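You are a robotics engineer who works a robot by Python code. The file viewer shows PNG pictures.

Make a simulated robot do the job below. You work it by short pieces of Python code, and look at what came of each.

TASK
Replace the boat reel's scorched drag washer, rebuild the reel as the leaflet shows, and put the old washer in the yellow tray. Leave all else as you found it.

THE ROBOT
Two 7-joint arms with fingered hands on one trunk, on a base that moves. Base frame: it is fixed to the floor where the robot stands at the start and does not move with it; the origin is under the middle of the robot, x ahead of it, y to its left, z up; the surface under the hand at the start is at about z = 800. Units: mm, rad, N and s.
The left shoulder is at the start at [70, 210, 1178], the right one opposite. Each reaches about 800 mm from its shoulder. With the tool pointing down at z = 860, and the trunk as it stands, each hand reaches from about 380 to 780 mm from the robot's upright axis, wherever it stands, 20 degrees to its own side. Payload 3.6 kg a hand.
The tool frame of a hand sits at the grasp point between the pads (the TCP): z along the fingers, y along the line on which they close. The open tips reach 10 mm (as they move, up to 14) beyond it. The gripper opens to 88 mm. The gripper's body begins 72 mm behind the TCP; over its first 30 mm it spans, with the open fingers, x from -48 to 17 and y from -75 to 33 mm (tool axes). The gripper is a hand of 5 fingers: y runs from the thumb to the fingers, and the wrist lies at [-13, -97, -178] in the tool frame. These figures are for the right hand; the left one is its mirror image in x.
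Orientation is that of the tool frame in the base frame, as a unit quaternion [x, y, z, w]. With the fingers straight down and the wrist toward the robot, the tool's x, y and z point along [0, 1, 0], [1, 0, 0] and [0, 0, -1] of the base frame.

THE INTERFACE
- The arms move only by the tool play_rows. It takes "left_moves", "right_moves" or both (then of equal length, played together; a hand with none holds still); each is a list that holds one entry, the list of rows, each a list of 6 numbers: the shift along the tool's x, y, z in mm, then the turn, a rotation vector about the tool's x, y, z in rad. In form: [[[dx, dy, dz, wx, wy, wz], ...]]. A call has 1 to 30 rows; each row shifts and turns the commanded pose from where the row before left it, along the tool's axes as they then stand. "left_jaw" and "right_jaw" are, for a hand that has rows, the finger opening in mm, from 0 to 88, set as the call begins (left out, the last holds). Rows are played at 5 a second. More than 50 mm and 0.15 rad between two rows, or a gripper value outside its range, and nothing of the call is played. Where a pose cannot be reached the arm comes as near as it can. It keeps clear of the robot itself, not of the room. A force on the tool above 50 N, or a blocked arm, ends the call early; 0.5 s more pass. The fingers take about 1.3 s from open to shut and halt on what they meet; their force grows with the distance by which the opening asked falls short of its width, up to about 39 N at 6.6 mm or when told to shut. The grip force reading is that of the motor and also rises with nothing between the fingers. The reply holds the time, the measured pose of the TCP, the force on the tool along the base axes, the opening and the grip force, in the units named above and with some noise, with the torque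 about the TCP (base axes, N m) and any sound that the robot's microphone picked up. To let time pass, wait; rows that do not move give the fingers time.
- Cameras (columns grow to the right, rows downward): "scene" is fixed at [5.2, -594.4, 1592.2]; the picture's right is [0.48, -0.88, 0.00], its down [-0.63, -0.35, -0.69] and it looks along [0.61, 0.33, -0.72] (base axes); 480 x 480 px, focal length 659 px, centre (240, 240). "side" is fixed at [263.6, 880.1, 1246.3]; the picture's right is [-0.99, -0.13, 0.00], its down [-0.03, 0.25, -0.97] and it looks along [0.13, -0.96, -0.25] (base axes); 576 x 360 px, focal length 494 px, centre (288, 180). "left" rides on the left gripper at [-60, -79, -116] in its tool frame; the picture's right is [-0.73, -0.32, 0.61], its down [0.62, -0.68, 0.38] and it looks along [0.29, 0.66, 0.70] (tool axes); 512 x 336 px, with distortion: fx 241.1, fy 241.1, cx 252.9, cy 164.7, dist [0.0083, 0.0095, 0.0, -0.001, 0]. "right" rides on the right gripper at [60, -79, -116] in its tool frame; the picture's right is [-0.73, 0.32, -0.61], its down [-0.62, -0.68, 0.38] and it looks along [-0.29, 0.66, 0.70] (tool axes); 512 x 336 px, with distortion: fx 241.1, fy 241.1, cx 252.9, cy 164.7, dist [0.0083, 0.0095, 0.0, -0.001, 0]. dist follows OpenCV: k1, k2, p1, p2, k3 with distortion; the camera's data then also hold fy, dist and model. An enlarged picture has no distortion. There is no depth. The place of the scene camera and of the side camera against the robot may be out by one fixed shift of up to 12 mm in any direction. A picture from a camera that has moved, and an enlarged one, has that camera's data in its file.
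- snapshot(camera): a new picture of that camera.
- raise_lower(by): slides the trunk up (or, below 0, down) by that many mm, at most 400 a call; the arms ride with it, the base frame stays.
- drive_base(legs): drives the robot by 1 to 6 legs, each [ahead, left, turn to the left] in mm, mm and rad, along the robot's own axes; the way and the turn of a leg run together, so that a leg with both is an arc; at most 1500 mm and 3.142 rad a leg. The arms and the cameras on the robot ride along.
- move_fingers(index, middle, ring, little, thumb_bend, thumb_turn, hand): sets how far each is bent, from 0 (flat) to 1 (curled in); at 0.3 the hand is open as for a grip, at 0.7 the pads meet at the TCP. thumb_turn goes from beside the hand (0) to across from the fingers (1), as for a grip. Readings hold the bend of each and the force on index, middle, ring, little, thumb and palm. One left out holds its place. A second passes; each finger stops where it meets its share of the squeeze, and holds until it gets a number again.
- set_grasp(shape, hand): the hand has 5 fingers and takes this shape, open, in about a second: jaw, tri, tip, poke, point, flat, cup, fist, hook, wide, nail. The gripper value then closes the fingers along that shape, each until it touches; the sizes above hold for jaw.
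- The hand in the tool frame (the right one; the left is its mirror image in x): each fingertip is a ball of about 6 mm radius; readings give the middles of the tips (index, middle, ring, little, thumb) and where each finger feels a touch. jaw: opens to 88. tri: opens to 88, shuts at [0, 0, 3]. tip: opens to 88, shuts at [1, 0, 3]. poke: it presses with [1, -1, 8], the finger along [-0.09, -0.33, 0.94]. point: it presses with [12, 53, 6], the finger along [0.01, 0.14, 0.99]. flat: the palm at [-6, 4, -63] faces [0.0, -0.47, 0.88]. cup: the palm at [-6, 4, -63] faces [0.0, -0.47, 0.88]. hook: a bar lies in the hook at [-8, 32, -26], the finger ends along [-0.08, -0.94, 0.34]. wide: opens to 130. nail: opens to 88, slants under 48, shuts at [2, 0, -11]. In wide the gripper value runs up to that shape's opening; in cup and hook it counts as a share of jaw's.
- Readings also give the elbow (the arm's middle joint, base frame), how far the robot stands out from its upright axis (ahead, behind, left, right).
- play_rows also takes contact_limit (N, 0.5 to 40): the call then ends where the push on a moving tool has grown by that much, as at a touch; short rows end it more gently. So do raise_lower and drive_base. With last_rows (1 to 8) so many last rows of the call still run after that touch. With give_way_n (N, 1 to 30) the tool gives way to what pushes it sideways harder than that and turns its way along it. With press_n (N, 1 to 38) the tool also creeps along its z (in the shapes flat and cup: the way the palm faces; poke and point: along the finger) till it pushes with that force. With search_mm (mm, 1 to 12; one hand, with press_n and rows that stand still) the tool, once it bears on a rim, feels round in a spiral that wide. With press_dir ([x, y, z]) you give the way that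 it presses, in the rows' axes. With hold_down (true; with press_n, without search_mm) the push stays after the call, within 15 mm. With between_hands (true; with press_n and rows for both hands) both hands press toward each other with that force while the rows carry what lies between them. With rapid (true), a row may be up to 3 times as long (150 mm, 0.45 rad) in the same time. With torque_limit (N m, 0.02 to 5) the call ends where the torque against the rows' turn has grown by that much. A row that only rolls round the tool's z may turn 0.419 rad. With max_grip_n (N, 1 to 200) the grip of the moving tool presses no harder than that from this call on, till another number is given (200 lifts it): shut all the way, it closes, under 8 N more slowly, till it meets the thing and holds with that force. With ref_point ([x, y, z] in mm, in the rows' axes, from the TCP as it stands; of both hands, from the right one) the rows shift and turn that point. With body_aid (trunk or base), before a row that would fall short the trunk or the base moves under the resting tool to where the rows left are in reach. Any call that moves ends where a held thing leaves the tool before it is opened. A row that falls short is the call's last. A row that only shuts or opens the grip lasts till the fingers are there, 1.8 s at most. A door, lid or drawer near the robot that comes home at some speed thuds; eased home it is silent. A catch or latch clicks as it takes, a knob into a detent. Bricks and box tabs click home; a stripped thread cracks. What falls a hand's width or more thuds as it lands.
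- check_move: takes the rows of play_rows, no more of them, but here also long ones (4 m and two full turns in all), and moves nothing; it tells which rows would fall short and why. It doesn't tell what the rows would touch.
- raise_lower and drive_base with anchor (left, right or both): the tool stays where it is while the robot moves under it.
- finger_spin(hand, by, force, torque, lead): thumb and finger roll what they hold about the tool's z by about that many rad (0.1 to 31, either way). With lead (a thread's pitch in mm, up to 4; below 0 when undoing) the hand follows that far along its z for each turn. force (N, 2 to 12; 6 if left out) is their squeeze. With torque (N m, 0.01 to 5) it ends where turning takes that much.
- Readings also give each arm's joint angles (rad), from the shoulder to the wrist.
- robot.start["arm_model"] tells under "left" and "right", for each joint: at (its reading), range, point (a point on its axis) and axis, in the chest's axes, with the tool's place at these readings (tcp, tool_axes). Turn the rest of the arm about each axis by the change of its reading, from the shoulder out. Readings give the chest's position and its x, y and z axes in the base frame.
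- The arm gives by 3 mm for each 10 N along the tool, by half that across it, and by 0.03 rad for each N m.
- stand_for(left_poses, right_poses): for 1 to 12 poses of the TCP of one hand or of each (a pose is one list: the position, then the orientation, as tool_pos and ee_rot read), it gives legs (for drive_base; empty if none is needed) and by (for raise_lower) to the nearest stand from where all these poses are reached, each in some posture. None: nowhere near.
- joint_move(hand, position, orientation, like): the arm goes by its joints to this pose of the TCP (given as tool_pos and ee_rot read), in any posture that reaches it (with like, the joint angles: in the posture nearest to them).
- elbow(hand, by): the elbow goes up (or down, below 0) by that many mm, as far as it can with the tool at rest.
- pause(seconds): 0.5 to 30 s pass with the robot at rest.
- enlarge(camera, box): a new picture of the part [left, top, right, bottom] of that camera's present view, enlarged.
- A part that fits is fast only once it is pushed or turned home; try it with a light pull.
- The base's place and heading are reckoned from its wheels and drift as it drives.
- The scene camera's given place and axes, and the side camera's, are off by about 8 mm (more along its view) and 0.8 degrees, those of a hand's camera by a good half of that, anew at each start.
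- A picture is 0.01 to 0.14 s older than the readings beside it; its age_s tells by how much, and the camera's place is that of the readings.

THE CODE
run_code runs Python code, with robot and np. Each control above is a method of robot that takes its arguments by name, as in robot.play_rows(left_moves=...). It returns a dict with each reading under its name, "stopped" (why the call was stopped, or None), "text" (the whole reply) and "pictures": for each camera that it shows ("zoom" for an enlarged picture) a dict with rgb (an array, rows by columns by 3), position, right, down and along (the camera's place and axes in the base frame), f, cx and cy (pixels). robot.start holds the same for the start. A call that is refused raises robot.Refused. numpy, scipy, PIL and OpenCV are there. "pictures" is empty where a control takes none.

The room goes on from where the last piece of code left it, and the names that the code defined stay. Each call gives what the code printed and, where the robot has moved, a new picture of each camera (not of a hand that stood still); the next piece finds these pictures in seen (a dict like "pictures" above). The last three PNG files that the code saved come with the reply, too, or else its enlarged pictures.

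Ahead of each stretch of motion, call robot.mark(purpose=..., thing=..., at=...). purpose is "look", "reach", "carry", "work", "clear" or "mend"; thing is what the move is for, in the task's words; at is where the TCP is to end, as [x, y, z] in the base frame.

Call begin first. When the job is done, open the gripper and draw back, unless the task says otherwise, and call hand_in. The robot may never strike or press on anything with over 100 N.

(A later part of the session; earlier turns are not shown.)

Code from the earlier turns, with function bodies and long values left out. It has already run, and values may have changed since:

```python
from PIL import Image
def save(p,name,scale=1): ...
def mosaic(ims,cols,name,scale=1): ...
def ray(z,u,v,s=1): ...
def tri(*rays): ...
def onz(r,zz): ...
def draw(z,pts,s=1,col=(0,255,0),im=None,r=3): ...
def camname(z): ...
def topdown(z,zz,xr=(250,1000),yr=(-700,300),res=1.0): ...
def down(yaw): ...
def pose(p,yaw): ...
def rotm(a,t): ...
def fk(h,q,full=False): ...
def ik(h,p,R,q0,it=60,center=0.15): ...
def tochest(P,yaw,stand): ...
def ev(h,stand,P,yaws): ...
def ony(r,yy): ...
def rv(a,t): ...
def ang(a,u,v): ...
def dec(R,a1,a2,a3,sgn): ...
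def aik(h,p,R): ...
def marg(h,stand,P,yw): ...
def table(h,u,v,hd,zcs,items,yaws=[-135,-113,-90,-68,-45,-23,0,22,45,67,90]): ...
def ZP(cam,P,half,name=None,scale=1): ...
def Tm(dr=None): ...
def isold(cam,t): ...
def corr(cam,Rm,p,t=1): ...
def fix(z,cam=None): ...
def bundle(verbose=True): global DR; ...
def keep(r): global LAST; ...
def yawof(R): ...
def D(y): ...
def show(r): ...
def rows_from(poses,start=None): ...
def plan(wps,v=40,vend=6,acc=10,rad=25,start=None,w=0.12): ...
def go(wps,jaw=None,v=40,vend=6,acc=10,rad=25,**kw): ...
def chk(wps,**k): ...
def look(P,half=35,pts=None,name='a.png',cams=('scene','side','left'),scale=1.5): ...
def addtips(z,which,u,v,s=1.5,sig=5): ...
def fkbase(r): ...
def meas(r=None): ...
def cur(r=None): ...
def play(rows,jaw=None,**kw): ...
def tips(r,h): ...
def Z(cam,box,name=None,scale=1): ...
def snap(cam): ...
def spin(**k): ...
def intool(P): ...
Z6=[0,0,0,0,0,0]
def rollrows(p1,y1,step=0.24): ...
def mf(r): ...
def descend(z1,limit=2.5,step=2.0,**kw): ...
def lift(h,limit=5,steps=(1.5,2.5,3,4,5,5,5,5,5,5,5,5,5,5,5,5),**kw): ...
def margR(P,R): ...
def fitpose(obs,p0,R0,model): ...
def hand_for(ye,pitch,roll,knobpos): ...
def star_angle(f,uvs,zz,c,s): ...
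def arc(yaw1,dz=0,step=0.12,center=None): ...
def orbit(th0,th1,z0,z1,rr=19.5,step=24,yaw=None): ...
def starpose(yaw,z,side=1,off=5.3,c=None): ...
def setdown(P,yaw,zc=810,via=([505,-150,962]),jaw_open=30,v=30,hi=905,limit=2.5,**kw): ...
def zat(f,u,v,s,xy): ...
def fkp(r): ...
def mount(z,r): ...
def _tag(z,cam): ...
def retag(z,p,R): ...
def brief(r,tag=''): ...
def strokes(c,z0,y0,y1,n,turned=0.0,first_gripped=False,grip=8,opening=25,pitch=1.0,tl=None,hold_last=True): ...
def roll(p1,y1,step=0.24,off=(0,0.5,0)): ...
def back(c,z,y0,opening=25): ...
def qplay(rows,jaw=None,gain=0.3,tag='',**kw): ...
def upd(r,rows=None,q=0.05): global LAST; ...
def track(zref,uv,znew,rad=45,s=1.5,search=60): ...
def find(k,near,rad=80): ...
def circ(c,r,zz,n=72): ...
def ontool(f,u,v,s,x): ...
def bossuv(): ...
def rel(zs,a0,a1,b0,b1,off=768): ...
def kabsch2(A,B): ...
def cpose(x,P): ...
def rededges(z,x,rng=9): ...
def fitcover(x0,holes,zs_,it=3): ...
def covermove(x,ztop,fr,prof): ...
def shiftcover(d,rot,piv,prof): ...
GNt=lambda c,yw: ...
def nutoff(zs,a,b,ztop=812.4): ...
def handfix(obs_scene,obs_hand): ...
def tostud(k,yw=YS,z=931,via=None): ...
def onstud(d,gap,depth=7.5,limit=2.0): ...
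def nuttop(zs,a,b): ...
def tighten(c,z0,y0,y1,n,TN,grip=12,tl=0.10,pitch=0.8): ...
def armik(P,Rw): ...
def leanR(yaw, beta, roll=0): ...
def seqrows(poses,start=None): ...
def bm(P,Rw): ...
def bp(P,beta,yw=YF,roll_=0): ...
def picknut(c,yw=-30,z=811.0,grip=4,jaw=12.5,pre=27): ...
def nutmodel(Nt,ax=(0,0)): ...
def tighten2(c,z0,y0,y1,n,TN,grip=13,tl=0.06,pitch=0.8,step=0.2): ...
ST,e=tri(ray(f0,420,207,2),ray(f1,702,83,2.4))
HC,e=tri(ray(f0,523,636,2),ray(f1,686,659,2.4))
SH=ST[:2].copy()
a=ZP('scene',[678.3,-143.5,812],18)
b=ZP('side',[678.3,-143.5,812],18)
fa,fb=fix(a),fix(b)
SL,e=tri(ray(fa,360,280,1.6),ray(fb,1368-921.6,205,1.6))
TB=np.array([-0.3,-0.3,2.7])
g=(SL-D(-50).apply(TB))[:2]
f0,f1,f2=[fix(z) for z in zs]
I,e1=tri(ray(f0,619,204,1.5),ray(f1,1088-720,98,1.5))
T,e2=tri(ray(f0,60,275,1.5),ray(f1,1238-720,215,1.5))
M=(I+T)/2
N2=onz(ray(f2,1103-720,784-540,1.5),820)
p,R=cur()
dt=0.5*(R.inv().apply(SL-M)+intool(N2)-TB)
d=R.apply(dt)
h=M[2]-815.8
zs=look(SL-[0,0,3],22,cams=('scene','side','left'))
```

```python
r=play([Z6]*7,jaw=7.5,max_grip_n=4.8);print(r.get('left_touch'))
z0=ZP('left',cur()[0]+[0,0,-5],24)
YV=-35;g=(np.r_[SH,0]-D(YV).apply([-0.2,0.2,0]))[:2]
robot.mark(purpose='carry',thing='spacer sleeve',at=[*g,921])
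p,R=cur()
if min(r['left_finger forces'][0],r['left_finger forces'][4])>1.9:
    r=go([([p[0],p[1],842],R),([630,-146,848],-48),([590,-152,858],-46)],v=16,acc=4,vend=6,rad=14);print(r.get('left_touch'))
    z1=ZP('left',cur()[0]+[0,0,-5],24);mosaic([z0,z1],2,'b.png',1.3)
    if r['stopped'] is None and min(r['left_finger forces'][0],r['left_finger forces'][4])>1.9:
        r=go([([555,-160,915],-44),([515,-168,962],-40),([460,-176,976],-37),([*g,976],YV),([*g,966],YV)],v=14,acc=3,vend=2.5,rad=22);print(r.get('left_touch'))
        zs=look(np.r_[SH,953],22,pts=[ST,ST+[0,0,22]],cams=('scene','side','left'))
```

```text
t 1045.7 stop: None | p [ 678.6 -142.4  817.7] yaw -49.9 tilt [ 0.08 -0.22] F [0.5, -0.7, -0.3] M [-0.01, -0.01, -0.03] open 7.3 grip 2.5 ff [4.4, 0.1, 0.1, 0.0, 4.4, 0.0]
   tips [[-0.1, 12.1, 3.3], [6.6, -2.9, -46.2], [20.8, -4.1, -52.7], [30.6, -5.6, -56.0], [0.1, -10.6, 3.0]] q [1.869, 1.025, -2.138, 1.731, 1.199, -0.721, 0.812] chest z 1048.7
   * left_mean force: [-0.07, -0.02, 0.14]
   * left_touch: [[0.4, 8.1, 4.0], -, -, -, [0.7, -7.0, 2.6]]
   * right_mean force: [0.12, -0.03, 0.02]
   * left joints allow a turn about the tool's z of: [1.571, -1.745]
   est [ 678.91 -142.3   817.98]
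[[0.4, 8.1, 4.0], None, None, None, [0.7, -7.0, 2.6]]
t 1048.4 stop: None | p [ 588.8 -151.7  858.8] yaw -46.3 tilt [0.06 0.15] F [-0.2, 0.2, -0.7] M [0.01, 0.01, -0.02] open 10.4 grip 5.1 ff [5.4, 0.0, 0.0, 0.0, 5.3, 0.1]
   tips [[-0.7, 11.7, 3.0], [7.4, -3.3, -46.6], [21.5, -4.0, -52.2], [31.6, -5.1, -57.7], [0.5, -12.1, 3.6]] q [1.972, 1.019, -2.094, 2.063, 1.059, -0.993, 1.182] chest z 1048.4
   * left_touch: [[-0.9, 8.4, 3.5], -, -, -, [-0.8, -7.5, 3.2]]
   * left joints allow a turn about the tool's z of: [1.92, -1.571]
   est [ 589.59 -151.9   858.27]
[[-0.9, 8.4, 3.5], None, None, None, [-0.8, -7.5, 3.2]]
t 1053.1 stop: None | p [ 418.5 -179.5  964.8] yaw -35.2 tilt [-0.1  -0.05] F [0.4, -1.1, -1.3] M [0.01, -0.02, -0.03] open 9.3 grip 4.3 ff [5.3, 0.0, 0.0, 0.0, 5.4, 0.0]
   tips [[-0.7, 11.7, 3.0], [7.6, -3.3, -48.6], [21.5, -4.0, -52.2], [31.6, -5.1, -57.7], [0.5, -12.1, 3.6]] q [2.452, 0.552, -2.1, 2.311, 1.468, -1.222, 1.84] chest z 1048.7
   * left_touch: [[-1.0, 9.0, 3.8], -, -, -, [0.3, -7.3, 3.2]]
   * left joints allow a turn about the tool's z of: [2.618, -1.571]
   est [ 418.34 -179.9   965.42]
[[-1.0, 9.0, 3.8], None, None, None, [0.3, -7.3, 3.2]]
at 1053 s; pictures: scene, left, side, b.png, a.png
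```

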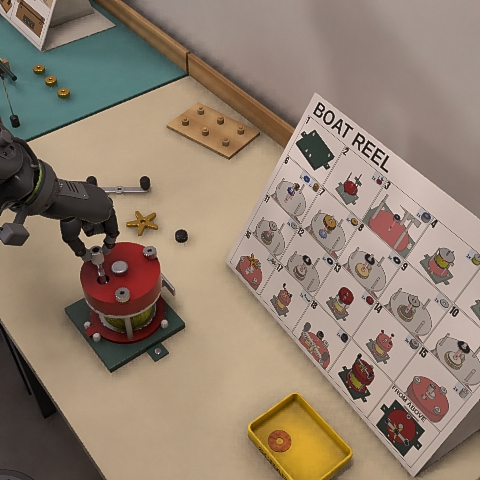

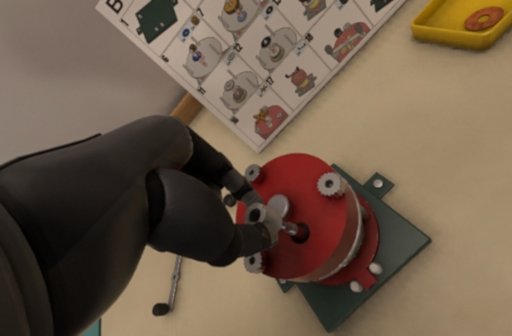

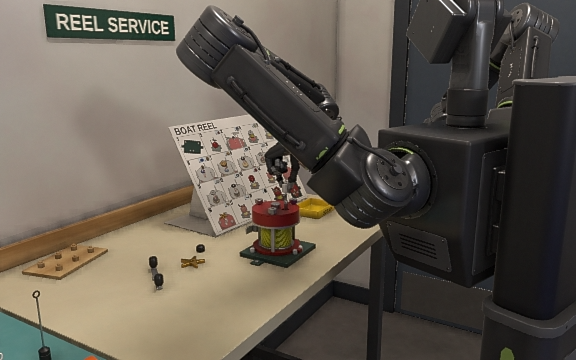

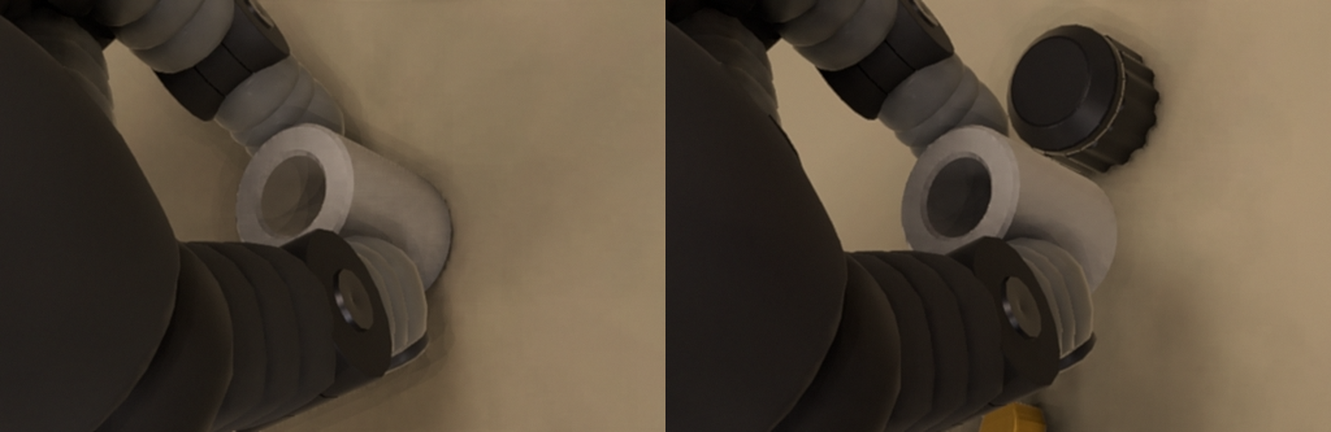

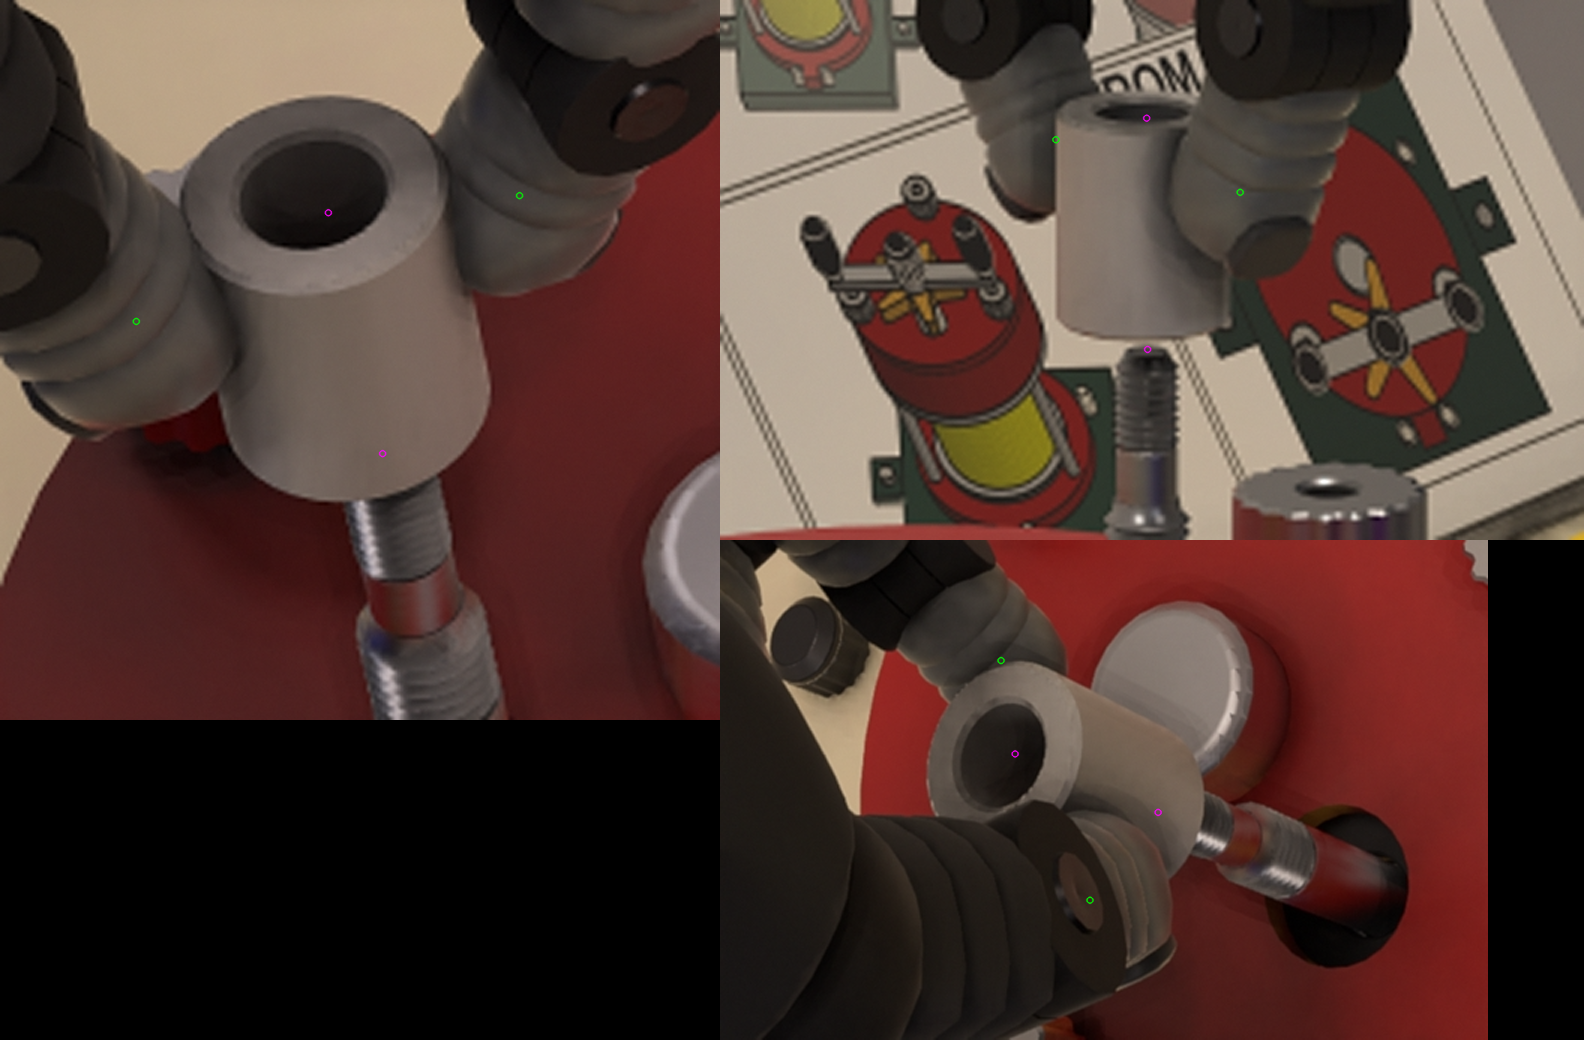

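```python
Nt=nuttop(zs,(314,192),(1142,111));d=ST-Nt;print(d)
p,R=cur()
pr=[(0.4,0.8),(0.8,2),(1,3.6),(1,5.5),(1,8),(1,11),(1,14),(1,16)]
r=play(rows_from([(p+np.r_[d[:2]*s,-z],R) for s,z in pr]),contact_limit=2.5)
zs=look(np.r_[SH,938],22,pts=[ST,ST+[0,0,6.5]],cams=('scene','side','left'))
```

```text
[ 418.53 -179.46  967.41] [0.01, 0.01]
[ -0.28  -1.09 -22.95]
t 1055.2 stop: None | p [ 419.4 -181.8  949.6] yaw -35.2 tilt [-0.1  -0.05] F [-0.2, -0.6, 0.3] M [0.01, -0.01, 0.0] open 9.3 grip 5.2 ff [5.4, 0.0, 0.0, 0.0, 5.4, 0.0]
   tips [[-0.7, 11.7, 3.0], [7.6, -3.3, -48.6], [21.5, -4.0, -52.2], [31.6, -5.1, -57.7], [0.5, -12.1, 3.6]] q [2.419, 0.539, -2.117, 2.323, 1.415, -1.213, 1.883] chest z 1048.7
   * left_touch: [[0.2, 7.8, 3.5], -, -, -, [0.4, -7.0, 3.1]]
   * left joints allow a turn about the tool's z of: [2.793, -1.571]
   est [ 418.55 -181.29  949.49]
at 1055 s; pictures: scene, left, side, a.png
```

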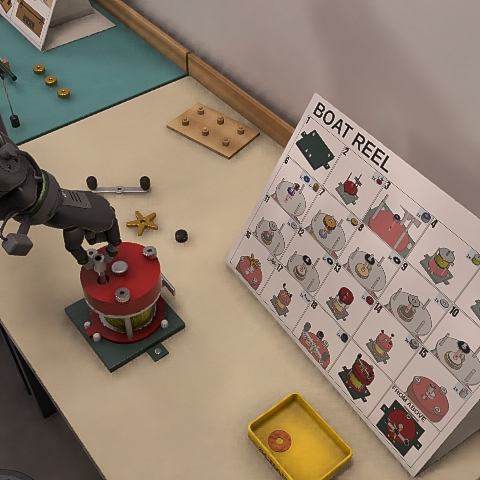

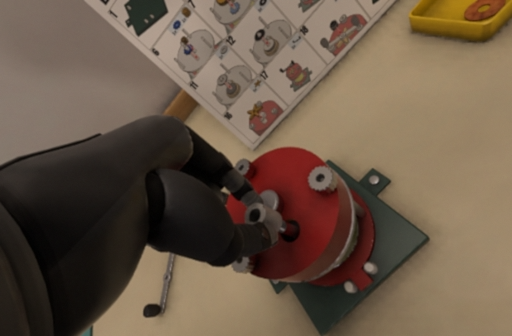

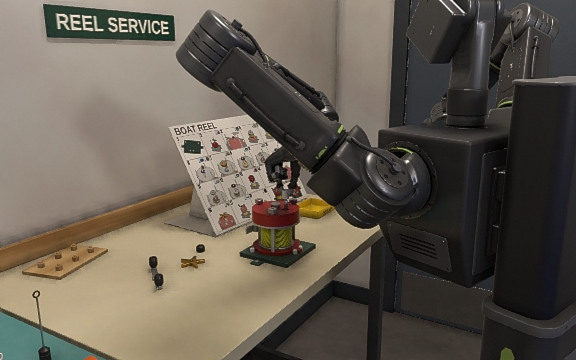

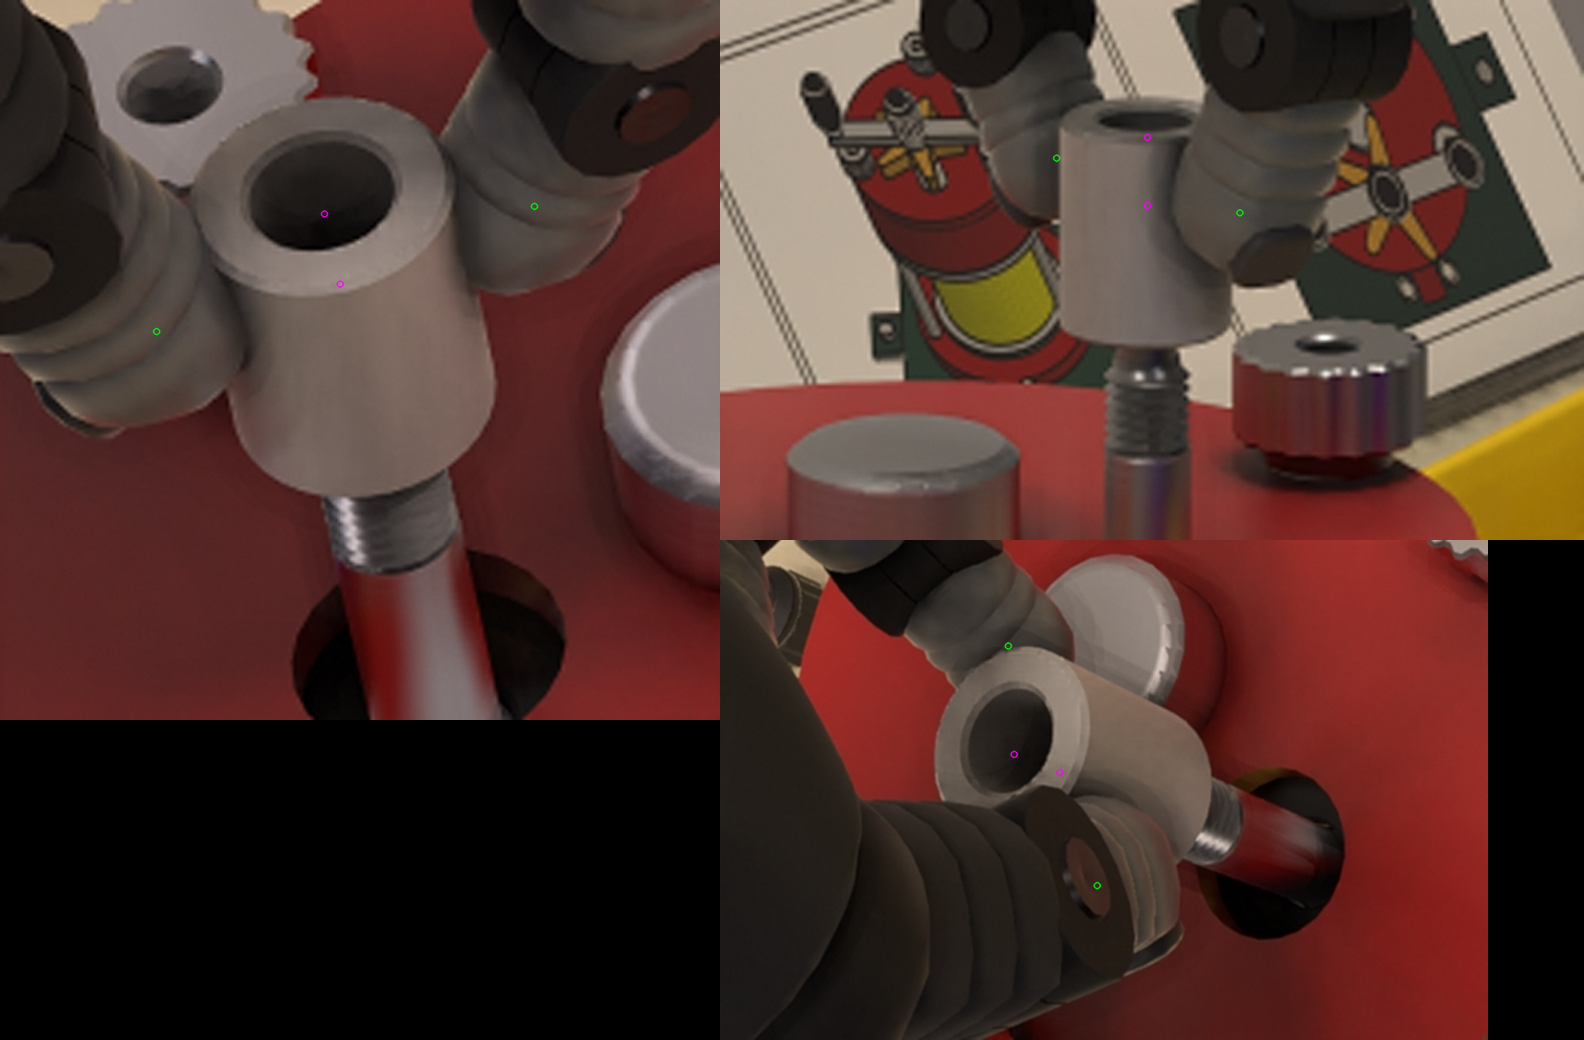

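```python
Nt=nuttop(zs,(322,194),(1146,120));print(ST-Nt)
p,R=cur()
r=play(rows_from([(p+[0,0,-z],R) for z in (1.5,3,4.5,6,8,10,12,14,15.5)]),contact_limit=2.5)
if r['stopped'] is None:
    p,R=cur();cc=p+R.apply([-0.2,0.2,0])
    r=qplay(roll([cc[0],cc[1],p[2]-3],-84,step=0.14,off=(-0.2,0.2,0))+[Z6,Z6],tag='turn',gain=0)
zs=look(np.r_[SH,920],22,pts=[ST,np.r_[SH,927.2]],cams=('scene','side','left'))
```

```text
[ 418.36 -180.58  952.61] [0.02, 0.02]
[-0.11  0.02 -8.15]
t 1057.7 stop: None | p [ 417.1 -181.7  932.8] yaw -35.2 tilt [-0.1  -0.05] F [1.5, 0.1, 0.2] M [0.04, 0.0, 0.01] open 10.3 grip 4.9 ff [5.3, 0.0, 0.0, 0.0, 5.3, 0.0]
   tips [[-0.5, 12.6, 4.2], [7.6, -3.3, -48.6], [21.5, -4.0, -52.2], [31.6, -5.1, -57.7], [-0.8, -11.2, 2.3]] q [2.398, 0.518, -2.15, 2.339, 1.363, -1.192, 1.934] chest z 1048.7
   * left_touch: [[0.3, 9.5, 2.9], -, -, -, [-0.3, -6.8, 3.0]]
   * left joints allow a turn about the tool's z of: [2.793, -1.571]
   est [ 418.1  -181.42  933.62]
turn t 1060.3 p [ 418.1 -181.5  931.3] yaw -84 F [-0.07 -0.35  0.24] Mz 0.01 open 7.8 ff [4.9, 0.0, 4.8]
at 1060 s; pictures: scene, left, side, a.png
```

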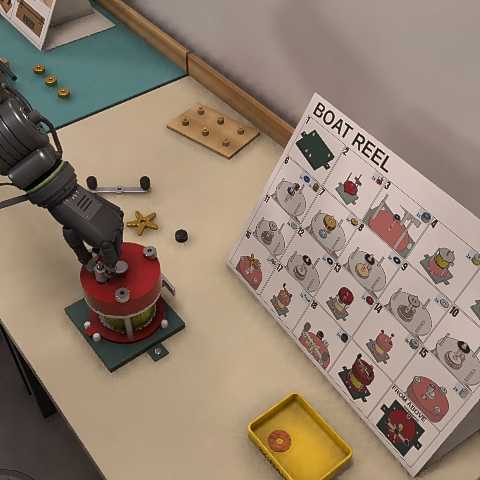

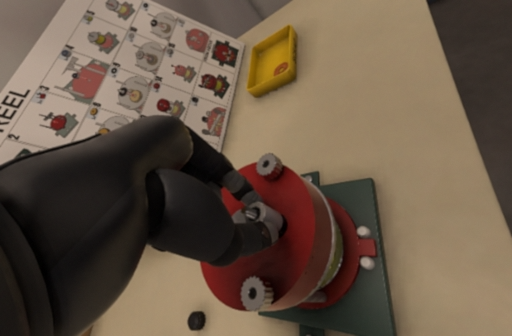

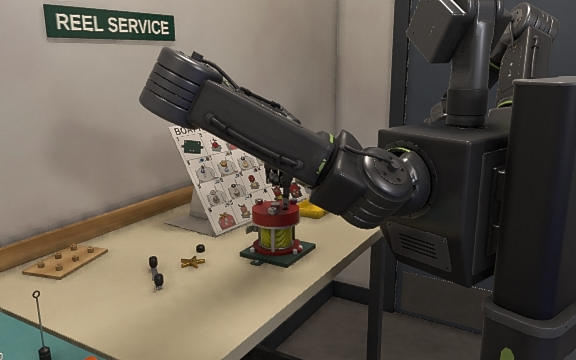

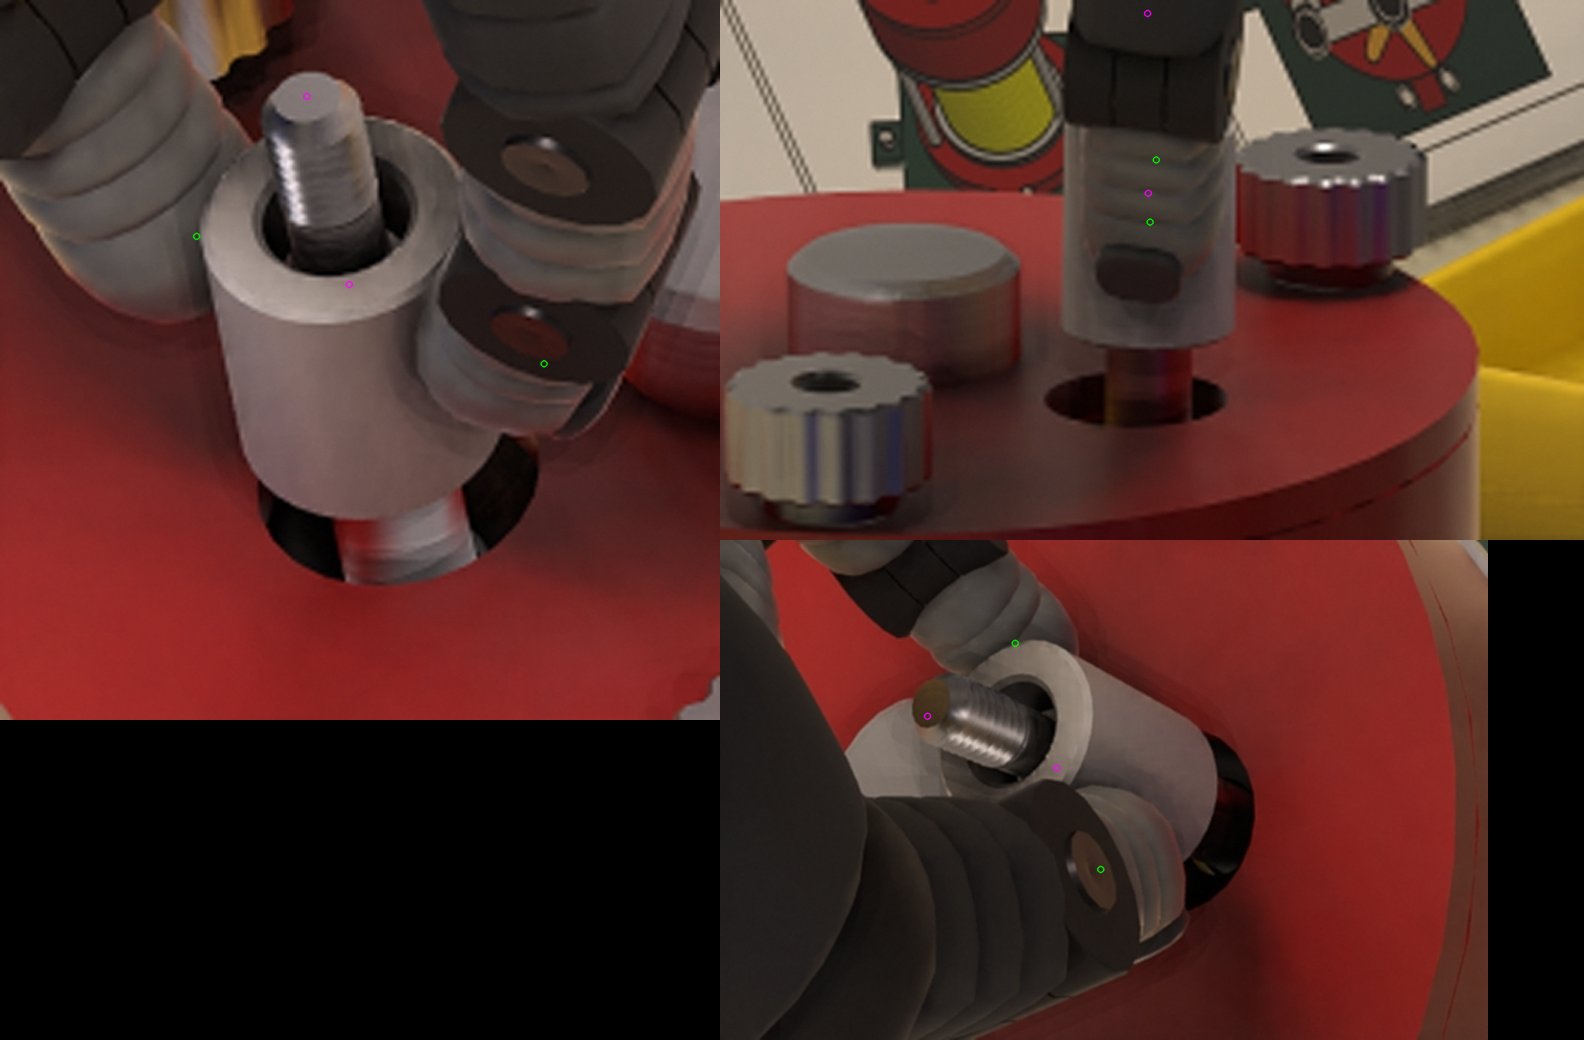

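```python
p,R=cur()
pr=[(0.4,1.5),(0.8,3.2),(1,4.8),(1,6),(1,7),(1,8),(1,9),(1,10),(1,11)]
r=play(rows_from([(p+[0.9*s,0.45*s,-z],R) for s,z in pr]),contact_limit=3.0);print(r.get('left_touch'))
zs=look(np.r_[SH,918],22,pts=[ST,np.r_[SH,927.2],np.r_[SH,920.1]],cams=('scene','side','left'))
```

```text
t 1062.7 stop: stopped in row 9 (left hand): the force on the tool changed by as much as was asked; the commanded pose now lies on the row's line, as far along as the tool got | p [ 419.5 -179.6  923.5] yaw -83.9 tilt [ 0.13 -0.34] F [-0.9, 0.5, 1.7] M [0.02, 0.02, 0.0] open 8.8 grip 4.2 ff [5.8, 0.0, 0.0, 0.0, 5.7, 0.0]
   tips [[0.5, 12.1, 2.9], [6.6, -3.0, -46.7], [21.5, -4.0, -52.2], [31.0, -4.9, -56.6], [-0.7, -11.9, 3.2]] q [2.32, 0.817, -2.197, 2.325, 1.389, -0.728, 0.89] chest z 1049.0
   * left_touch: [[0.4, 7.9, 3.6], -, -, -, [0.2, -7.1, 3.0]]
   * left joints allow a turn about the tool's z of: [2.094, -2.443]
   * stopped in row 9 (left hand): the force on the tool changed by as much as was asked; the commanded pose now lies on the row's line, as far along as the tool got
   est [ 419.5 -179.6  923.5]
[[0.4, 7.9, 3.6], None, None, None, [0.2, -7.1, 3.0]]
at 1063 s; pictures: scene, left, side, a.png
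```

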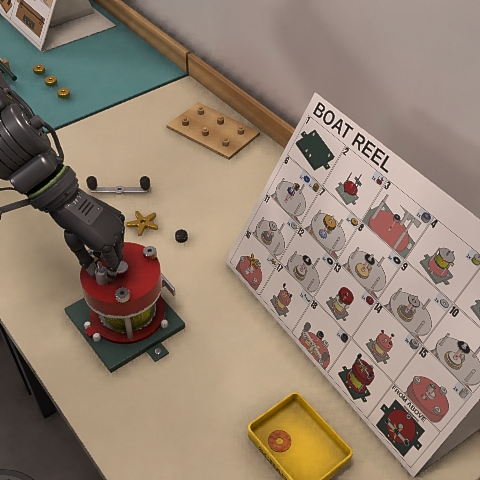

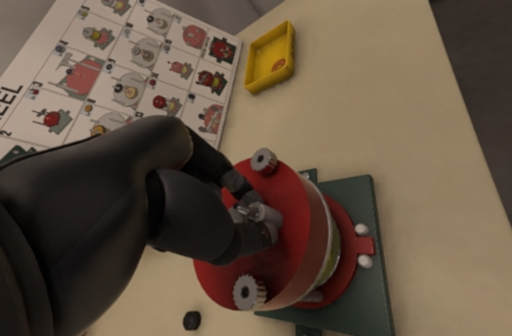

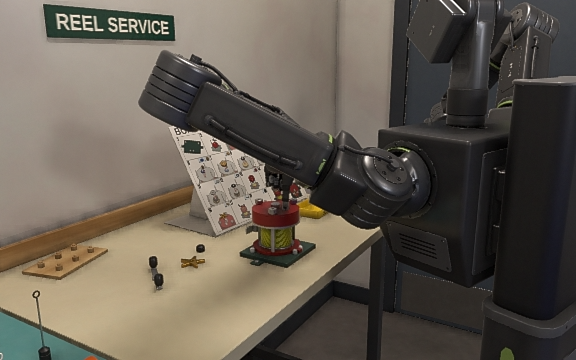

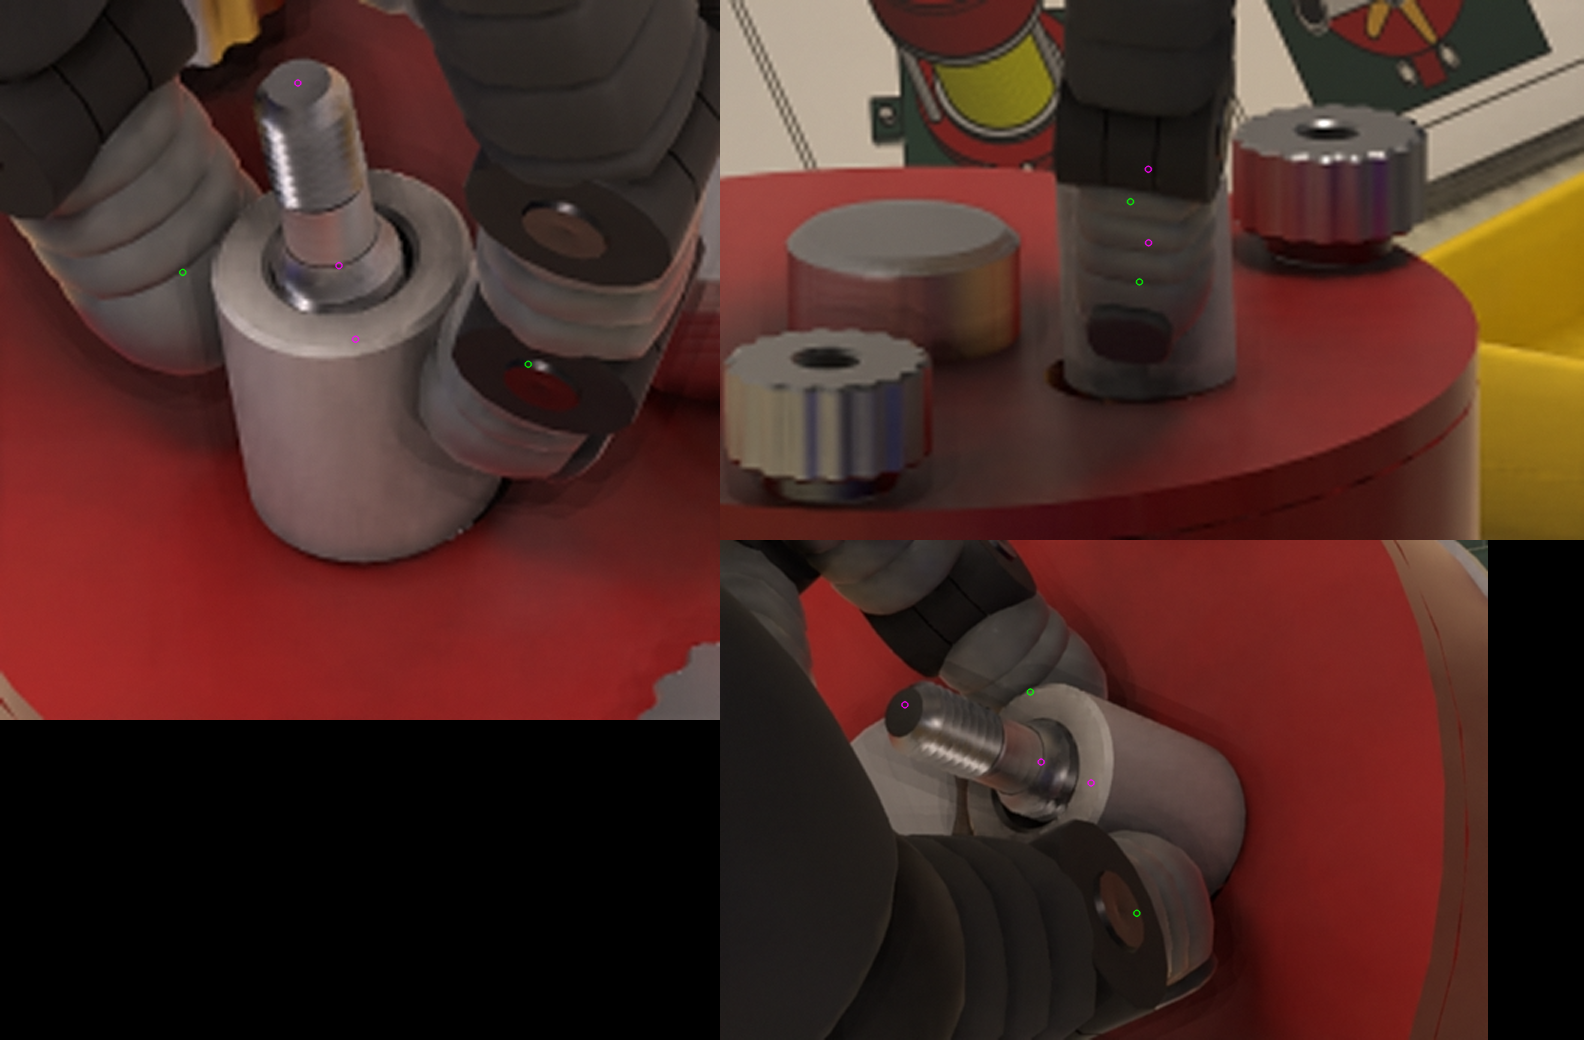

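```python
f0,f1,f2=[fix(z) for z in zs]
zb=ZP('side',[443,-190,912],62);zsn=ZP('scene',[443,-190,900],66)
print('boss (side, z=918.3)',onz(ray(f1,904-720,228,1.5),918.3))
p,R=cur()
robot.mark(purpose='mend',thing='red cover (centre it for the sleeve)',at=[497,-160,897])
r=qplay([Z6,Z6,Z6],jaw=22,tag='open')
CC=np.array([444.0,-190.0]);u=np.array([np.cos(np.radians(29)),np.sin(np.radians(29))])
P0=CC+u*70
r=go([([p[0],p[1],958],R),([*(CC+u*55),958],-66),([*P0,935],-61)],v=24,acc=6,vend=6,rad=14)
zs=[ZP('scene',[455,-180,905],62),ZP('side',[455,-180,905],62)]
pts=np.vstack([circ(CC,54,905,60),circ(CC,11,916,20)])
Image.fromarray(draw(fix(zs[0]),pts,2,(0,255,0),r=1.5)).save('a.png');Image.fromarray(draw(fix(zs[1]),pts,2.4,(0,255,0),r=1.5)).save('b.png')
```

```text
boss (side, z=918.3) [ 442.25 -188.7   918.3 ]
open t 1064.5 p [ 419.8 -180.3  923.3] yaw -84 F [-0.15 -0.22  0.33] Mz -0.02 open 21.3 ff [0.0, 0.0, 0.0]  
t 1066.7 stop: None | p [ 503.9 -156.2  935.3] yaw -60.9 tilt [0.02 0.36] F [0.6, -0.4, -0.7] M [0.01, -0.01, 0.02] open 21.3 grip 0.1 ff [0.0, 0.0, 0.0, 0.1, 0.1, 0.1]
   tips [[-0.2, 16.2, 4.0], [6.7, -3.0, -40.2], [21.3, -6.6, -46.0], [29.5, -7.1, -52.3], [-0.3, -17.5, 1.8]] q [2.285, 0.965, -2.152, 2.241, 1.337, -0.977, 1.047] chest z 1048.6
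   * left joints allow a turn about the tool's z of: [1.92, -1.92]
   est [ 504.73 -156.11  935.11]
at 1067 s; pictures: scene, left, side, a.png, b.png
```

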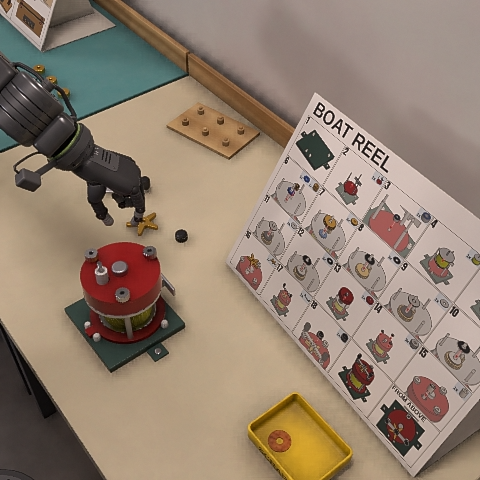

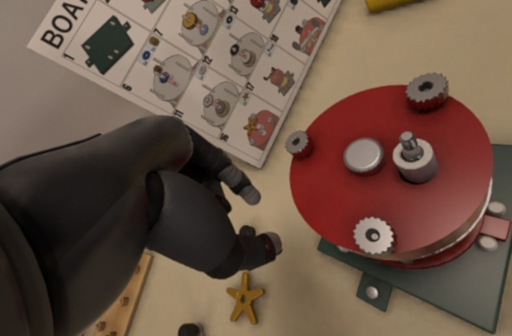

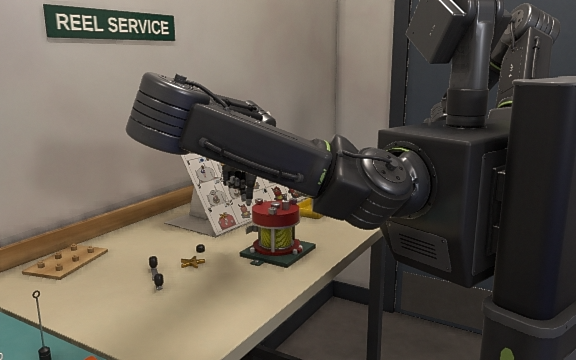

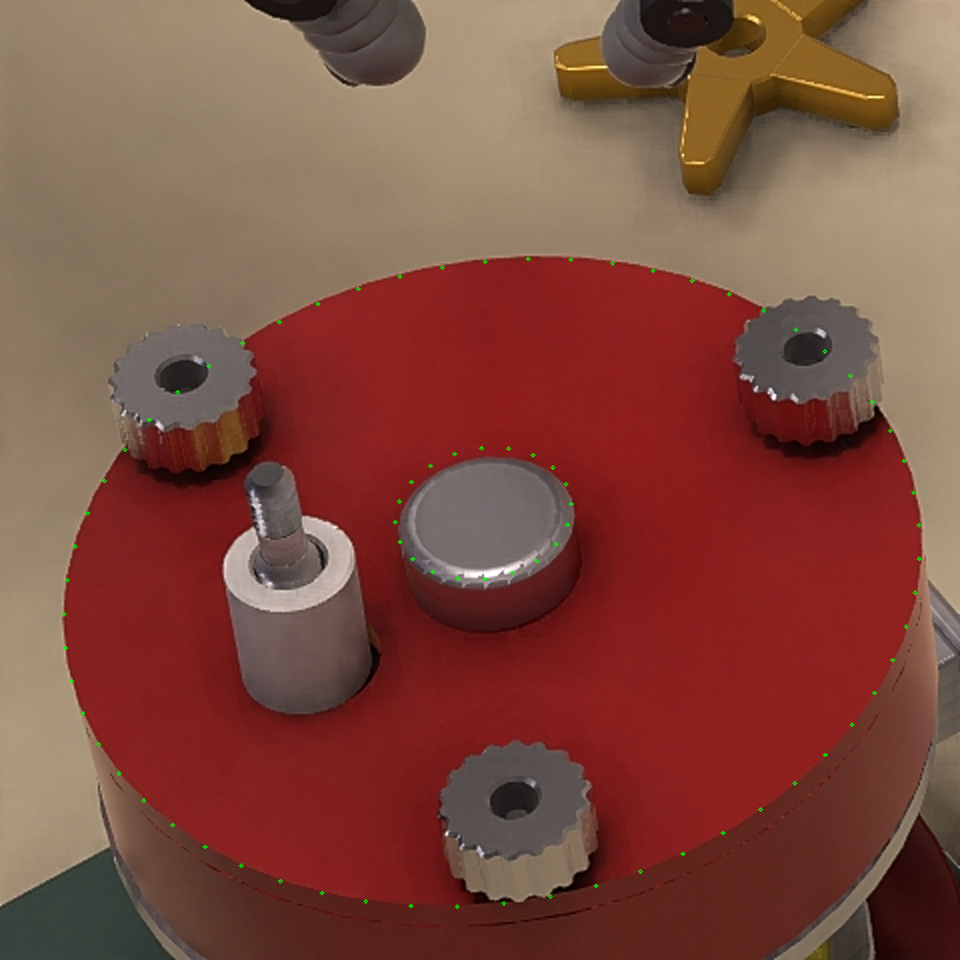

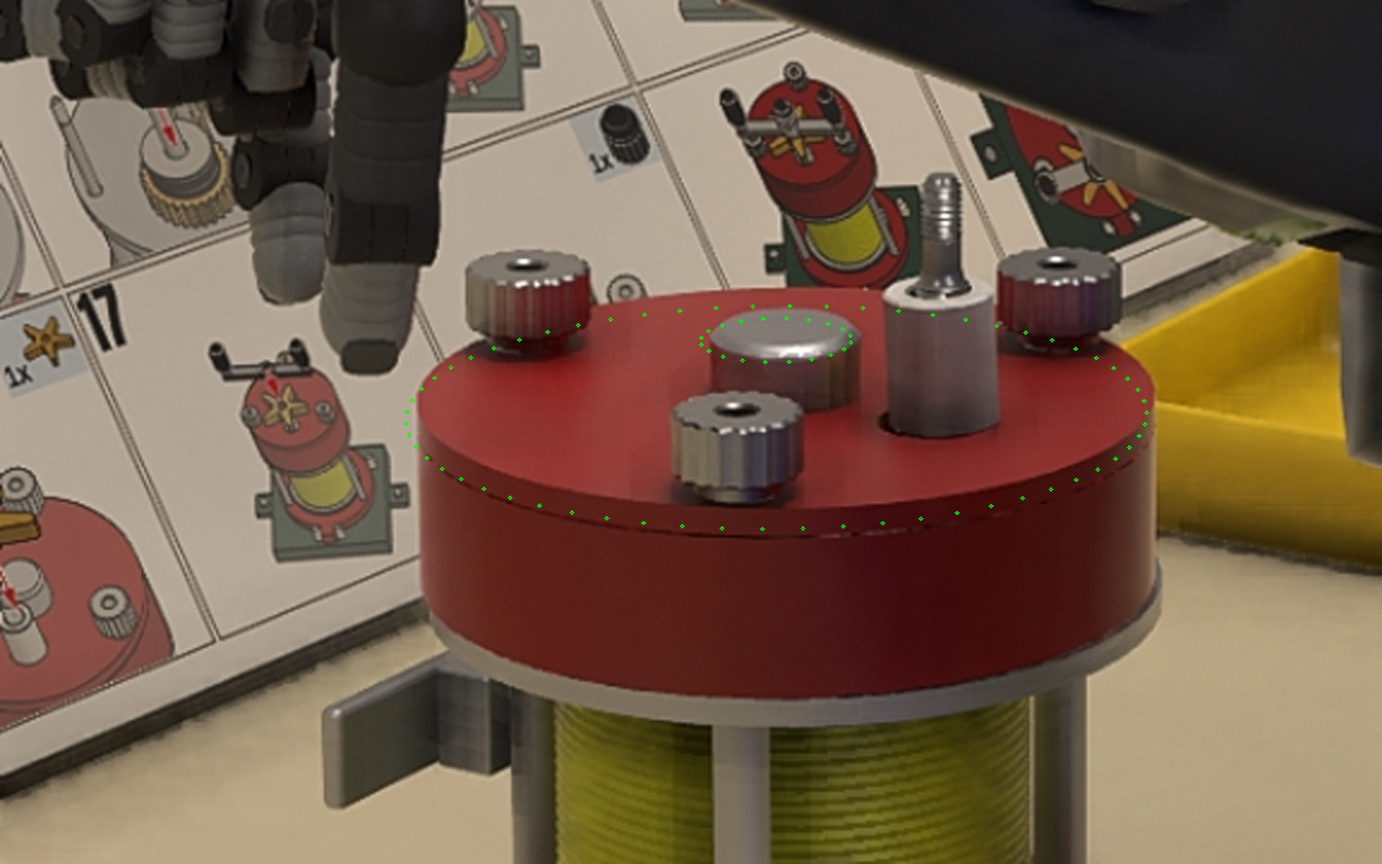

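```python
CC=np.array([442.6,-190.3]);TB=np.array([0,0,3.0])
r=go([bp([*(CC+u*70),910],12,-61),bp([*(CC+u*65),897],15,-61)],jaw=2,v=16,acc=6,vend=3,rad=8)
p,R=cur()
r=play(rows_from([(p-np.r_[u*s,0],R) for s in np.arange(1,9.1,0.8)]),contact_limit=2.5)
print(r.get('left_touch'),r['left_finger forces'])
z2=[ZP('scene',[455,-180,905],62),ZP('side',[455,-180,905],62)]
save(z2[0],'a.png',2);save(z2[1],'b.png',2.4)
```

```text
t 1068.3 stop: None | p [ 501.  -158.9  899.7] yaw -61.1 tilt [-13.01  -6.88] F [0.2, -0.2, 0.5] M [-0.02, -0.01, 0.01] open 3.5 grip 0.0 ff [0.0, 0.1, 0.1, 0.0, 0.0, 0.0]
   tips [[-0.9, 3.7, 3.0], [7.5, -2.9, -40.7], [20.9, -5.8, -46.9], [30.5, -6.6, -52.1], [0.4, -7.3, 2.1]] q [2.143, 1.094, -2.157, 2.21, 1.377, -0.754, 0.99] chest z 1048.6
   * left joints allow a turn about the tool's z of: [1.92, -2.094]
   est [ 500.43 -158.58  899.83]
t 1070.9 stop: None | p [ 495.  -162.1  901.5] yaw -60.9 tilt [-12.76  -6.95] F [4.3, 1.7, 1.4] M [-0.06, 0.05, 0.01] open 0.3 grip 0.0 ff [0.0, 0.0, 0.0, 0.0, 0.0, 0.0]
   tips [[-1.1, 7.5, 4.1], [6.9, -3.4, -41.0], [20.9, -5.6, -46.1], [30.9, -6.6, -50.6], [-0.6, -8.1, 3.2]] q [2.142, 1.077, -2.147, 2.225, 1.354, -0.761, 1.033] chest z 1049.3
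   * left joints allow a turn about the tool's z of: [1.92, -2.094]
   est [ 493.28 -162.69  900.32]
None [0.0, 0.0, 0.0, 0.0, 0.0, 0.0]
at 1071 s; pictures: scene, left, side, a.png, b.png
```

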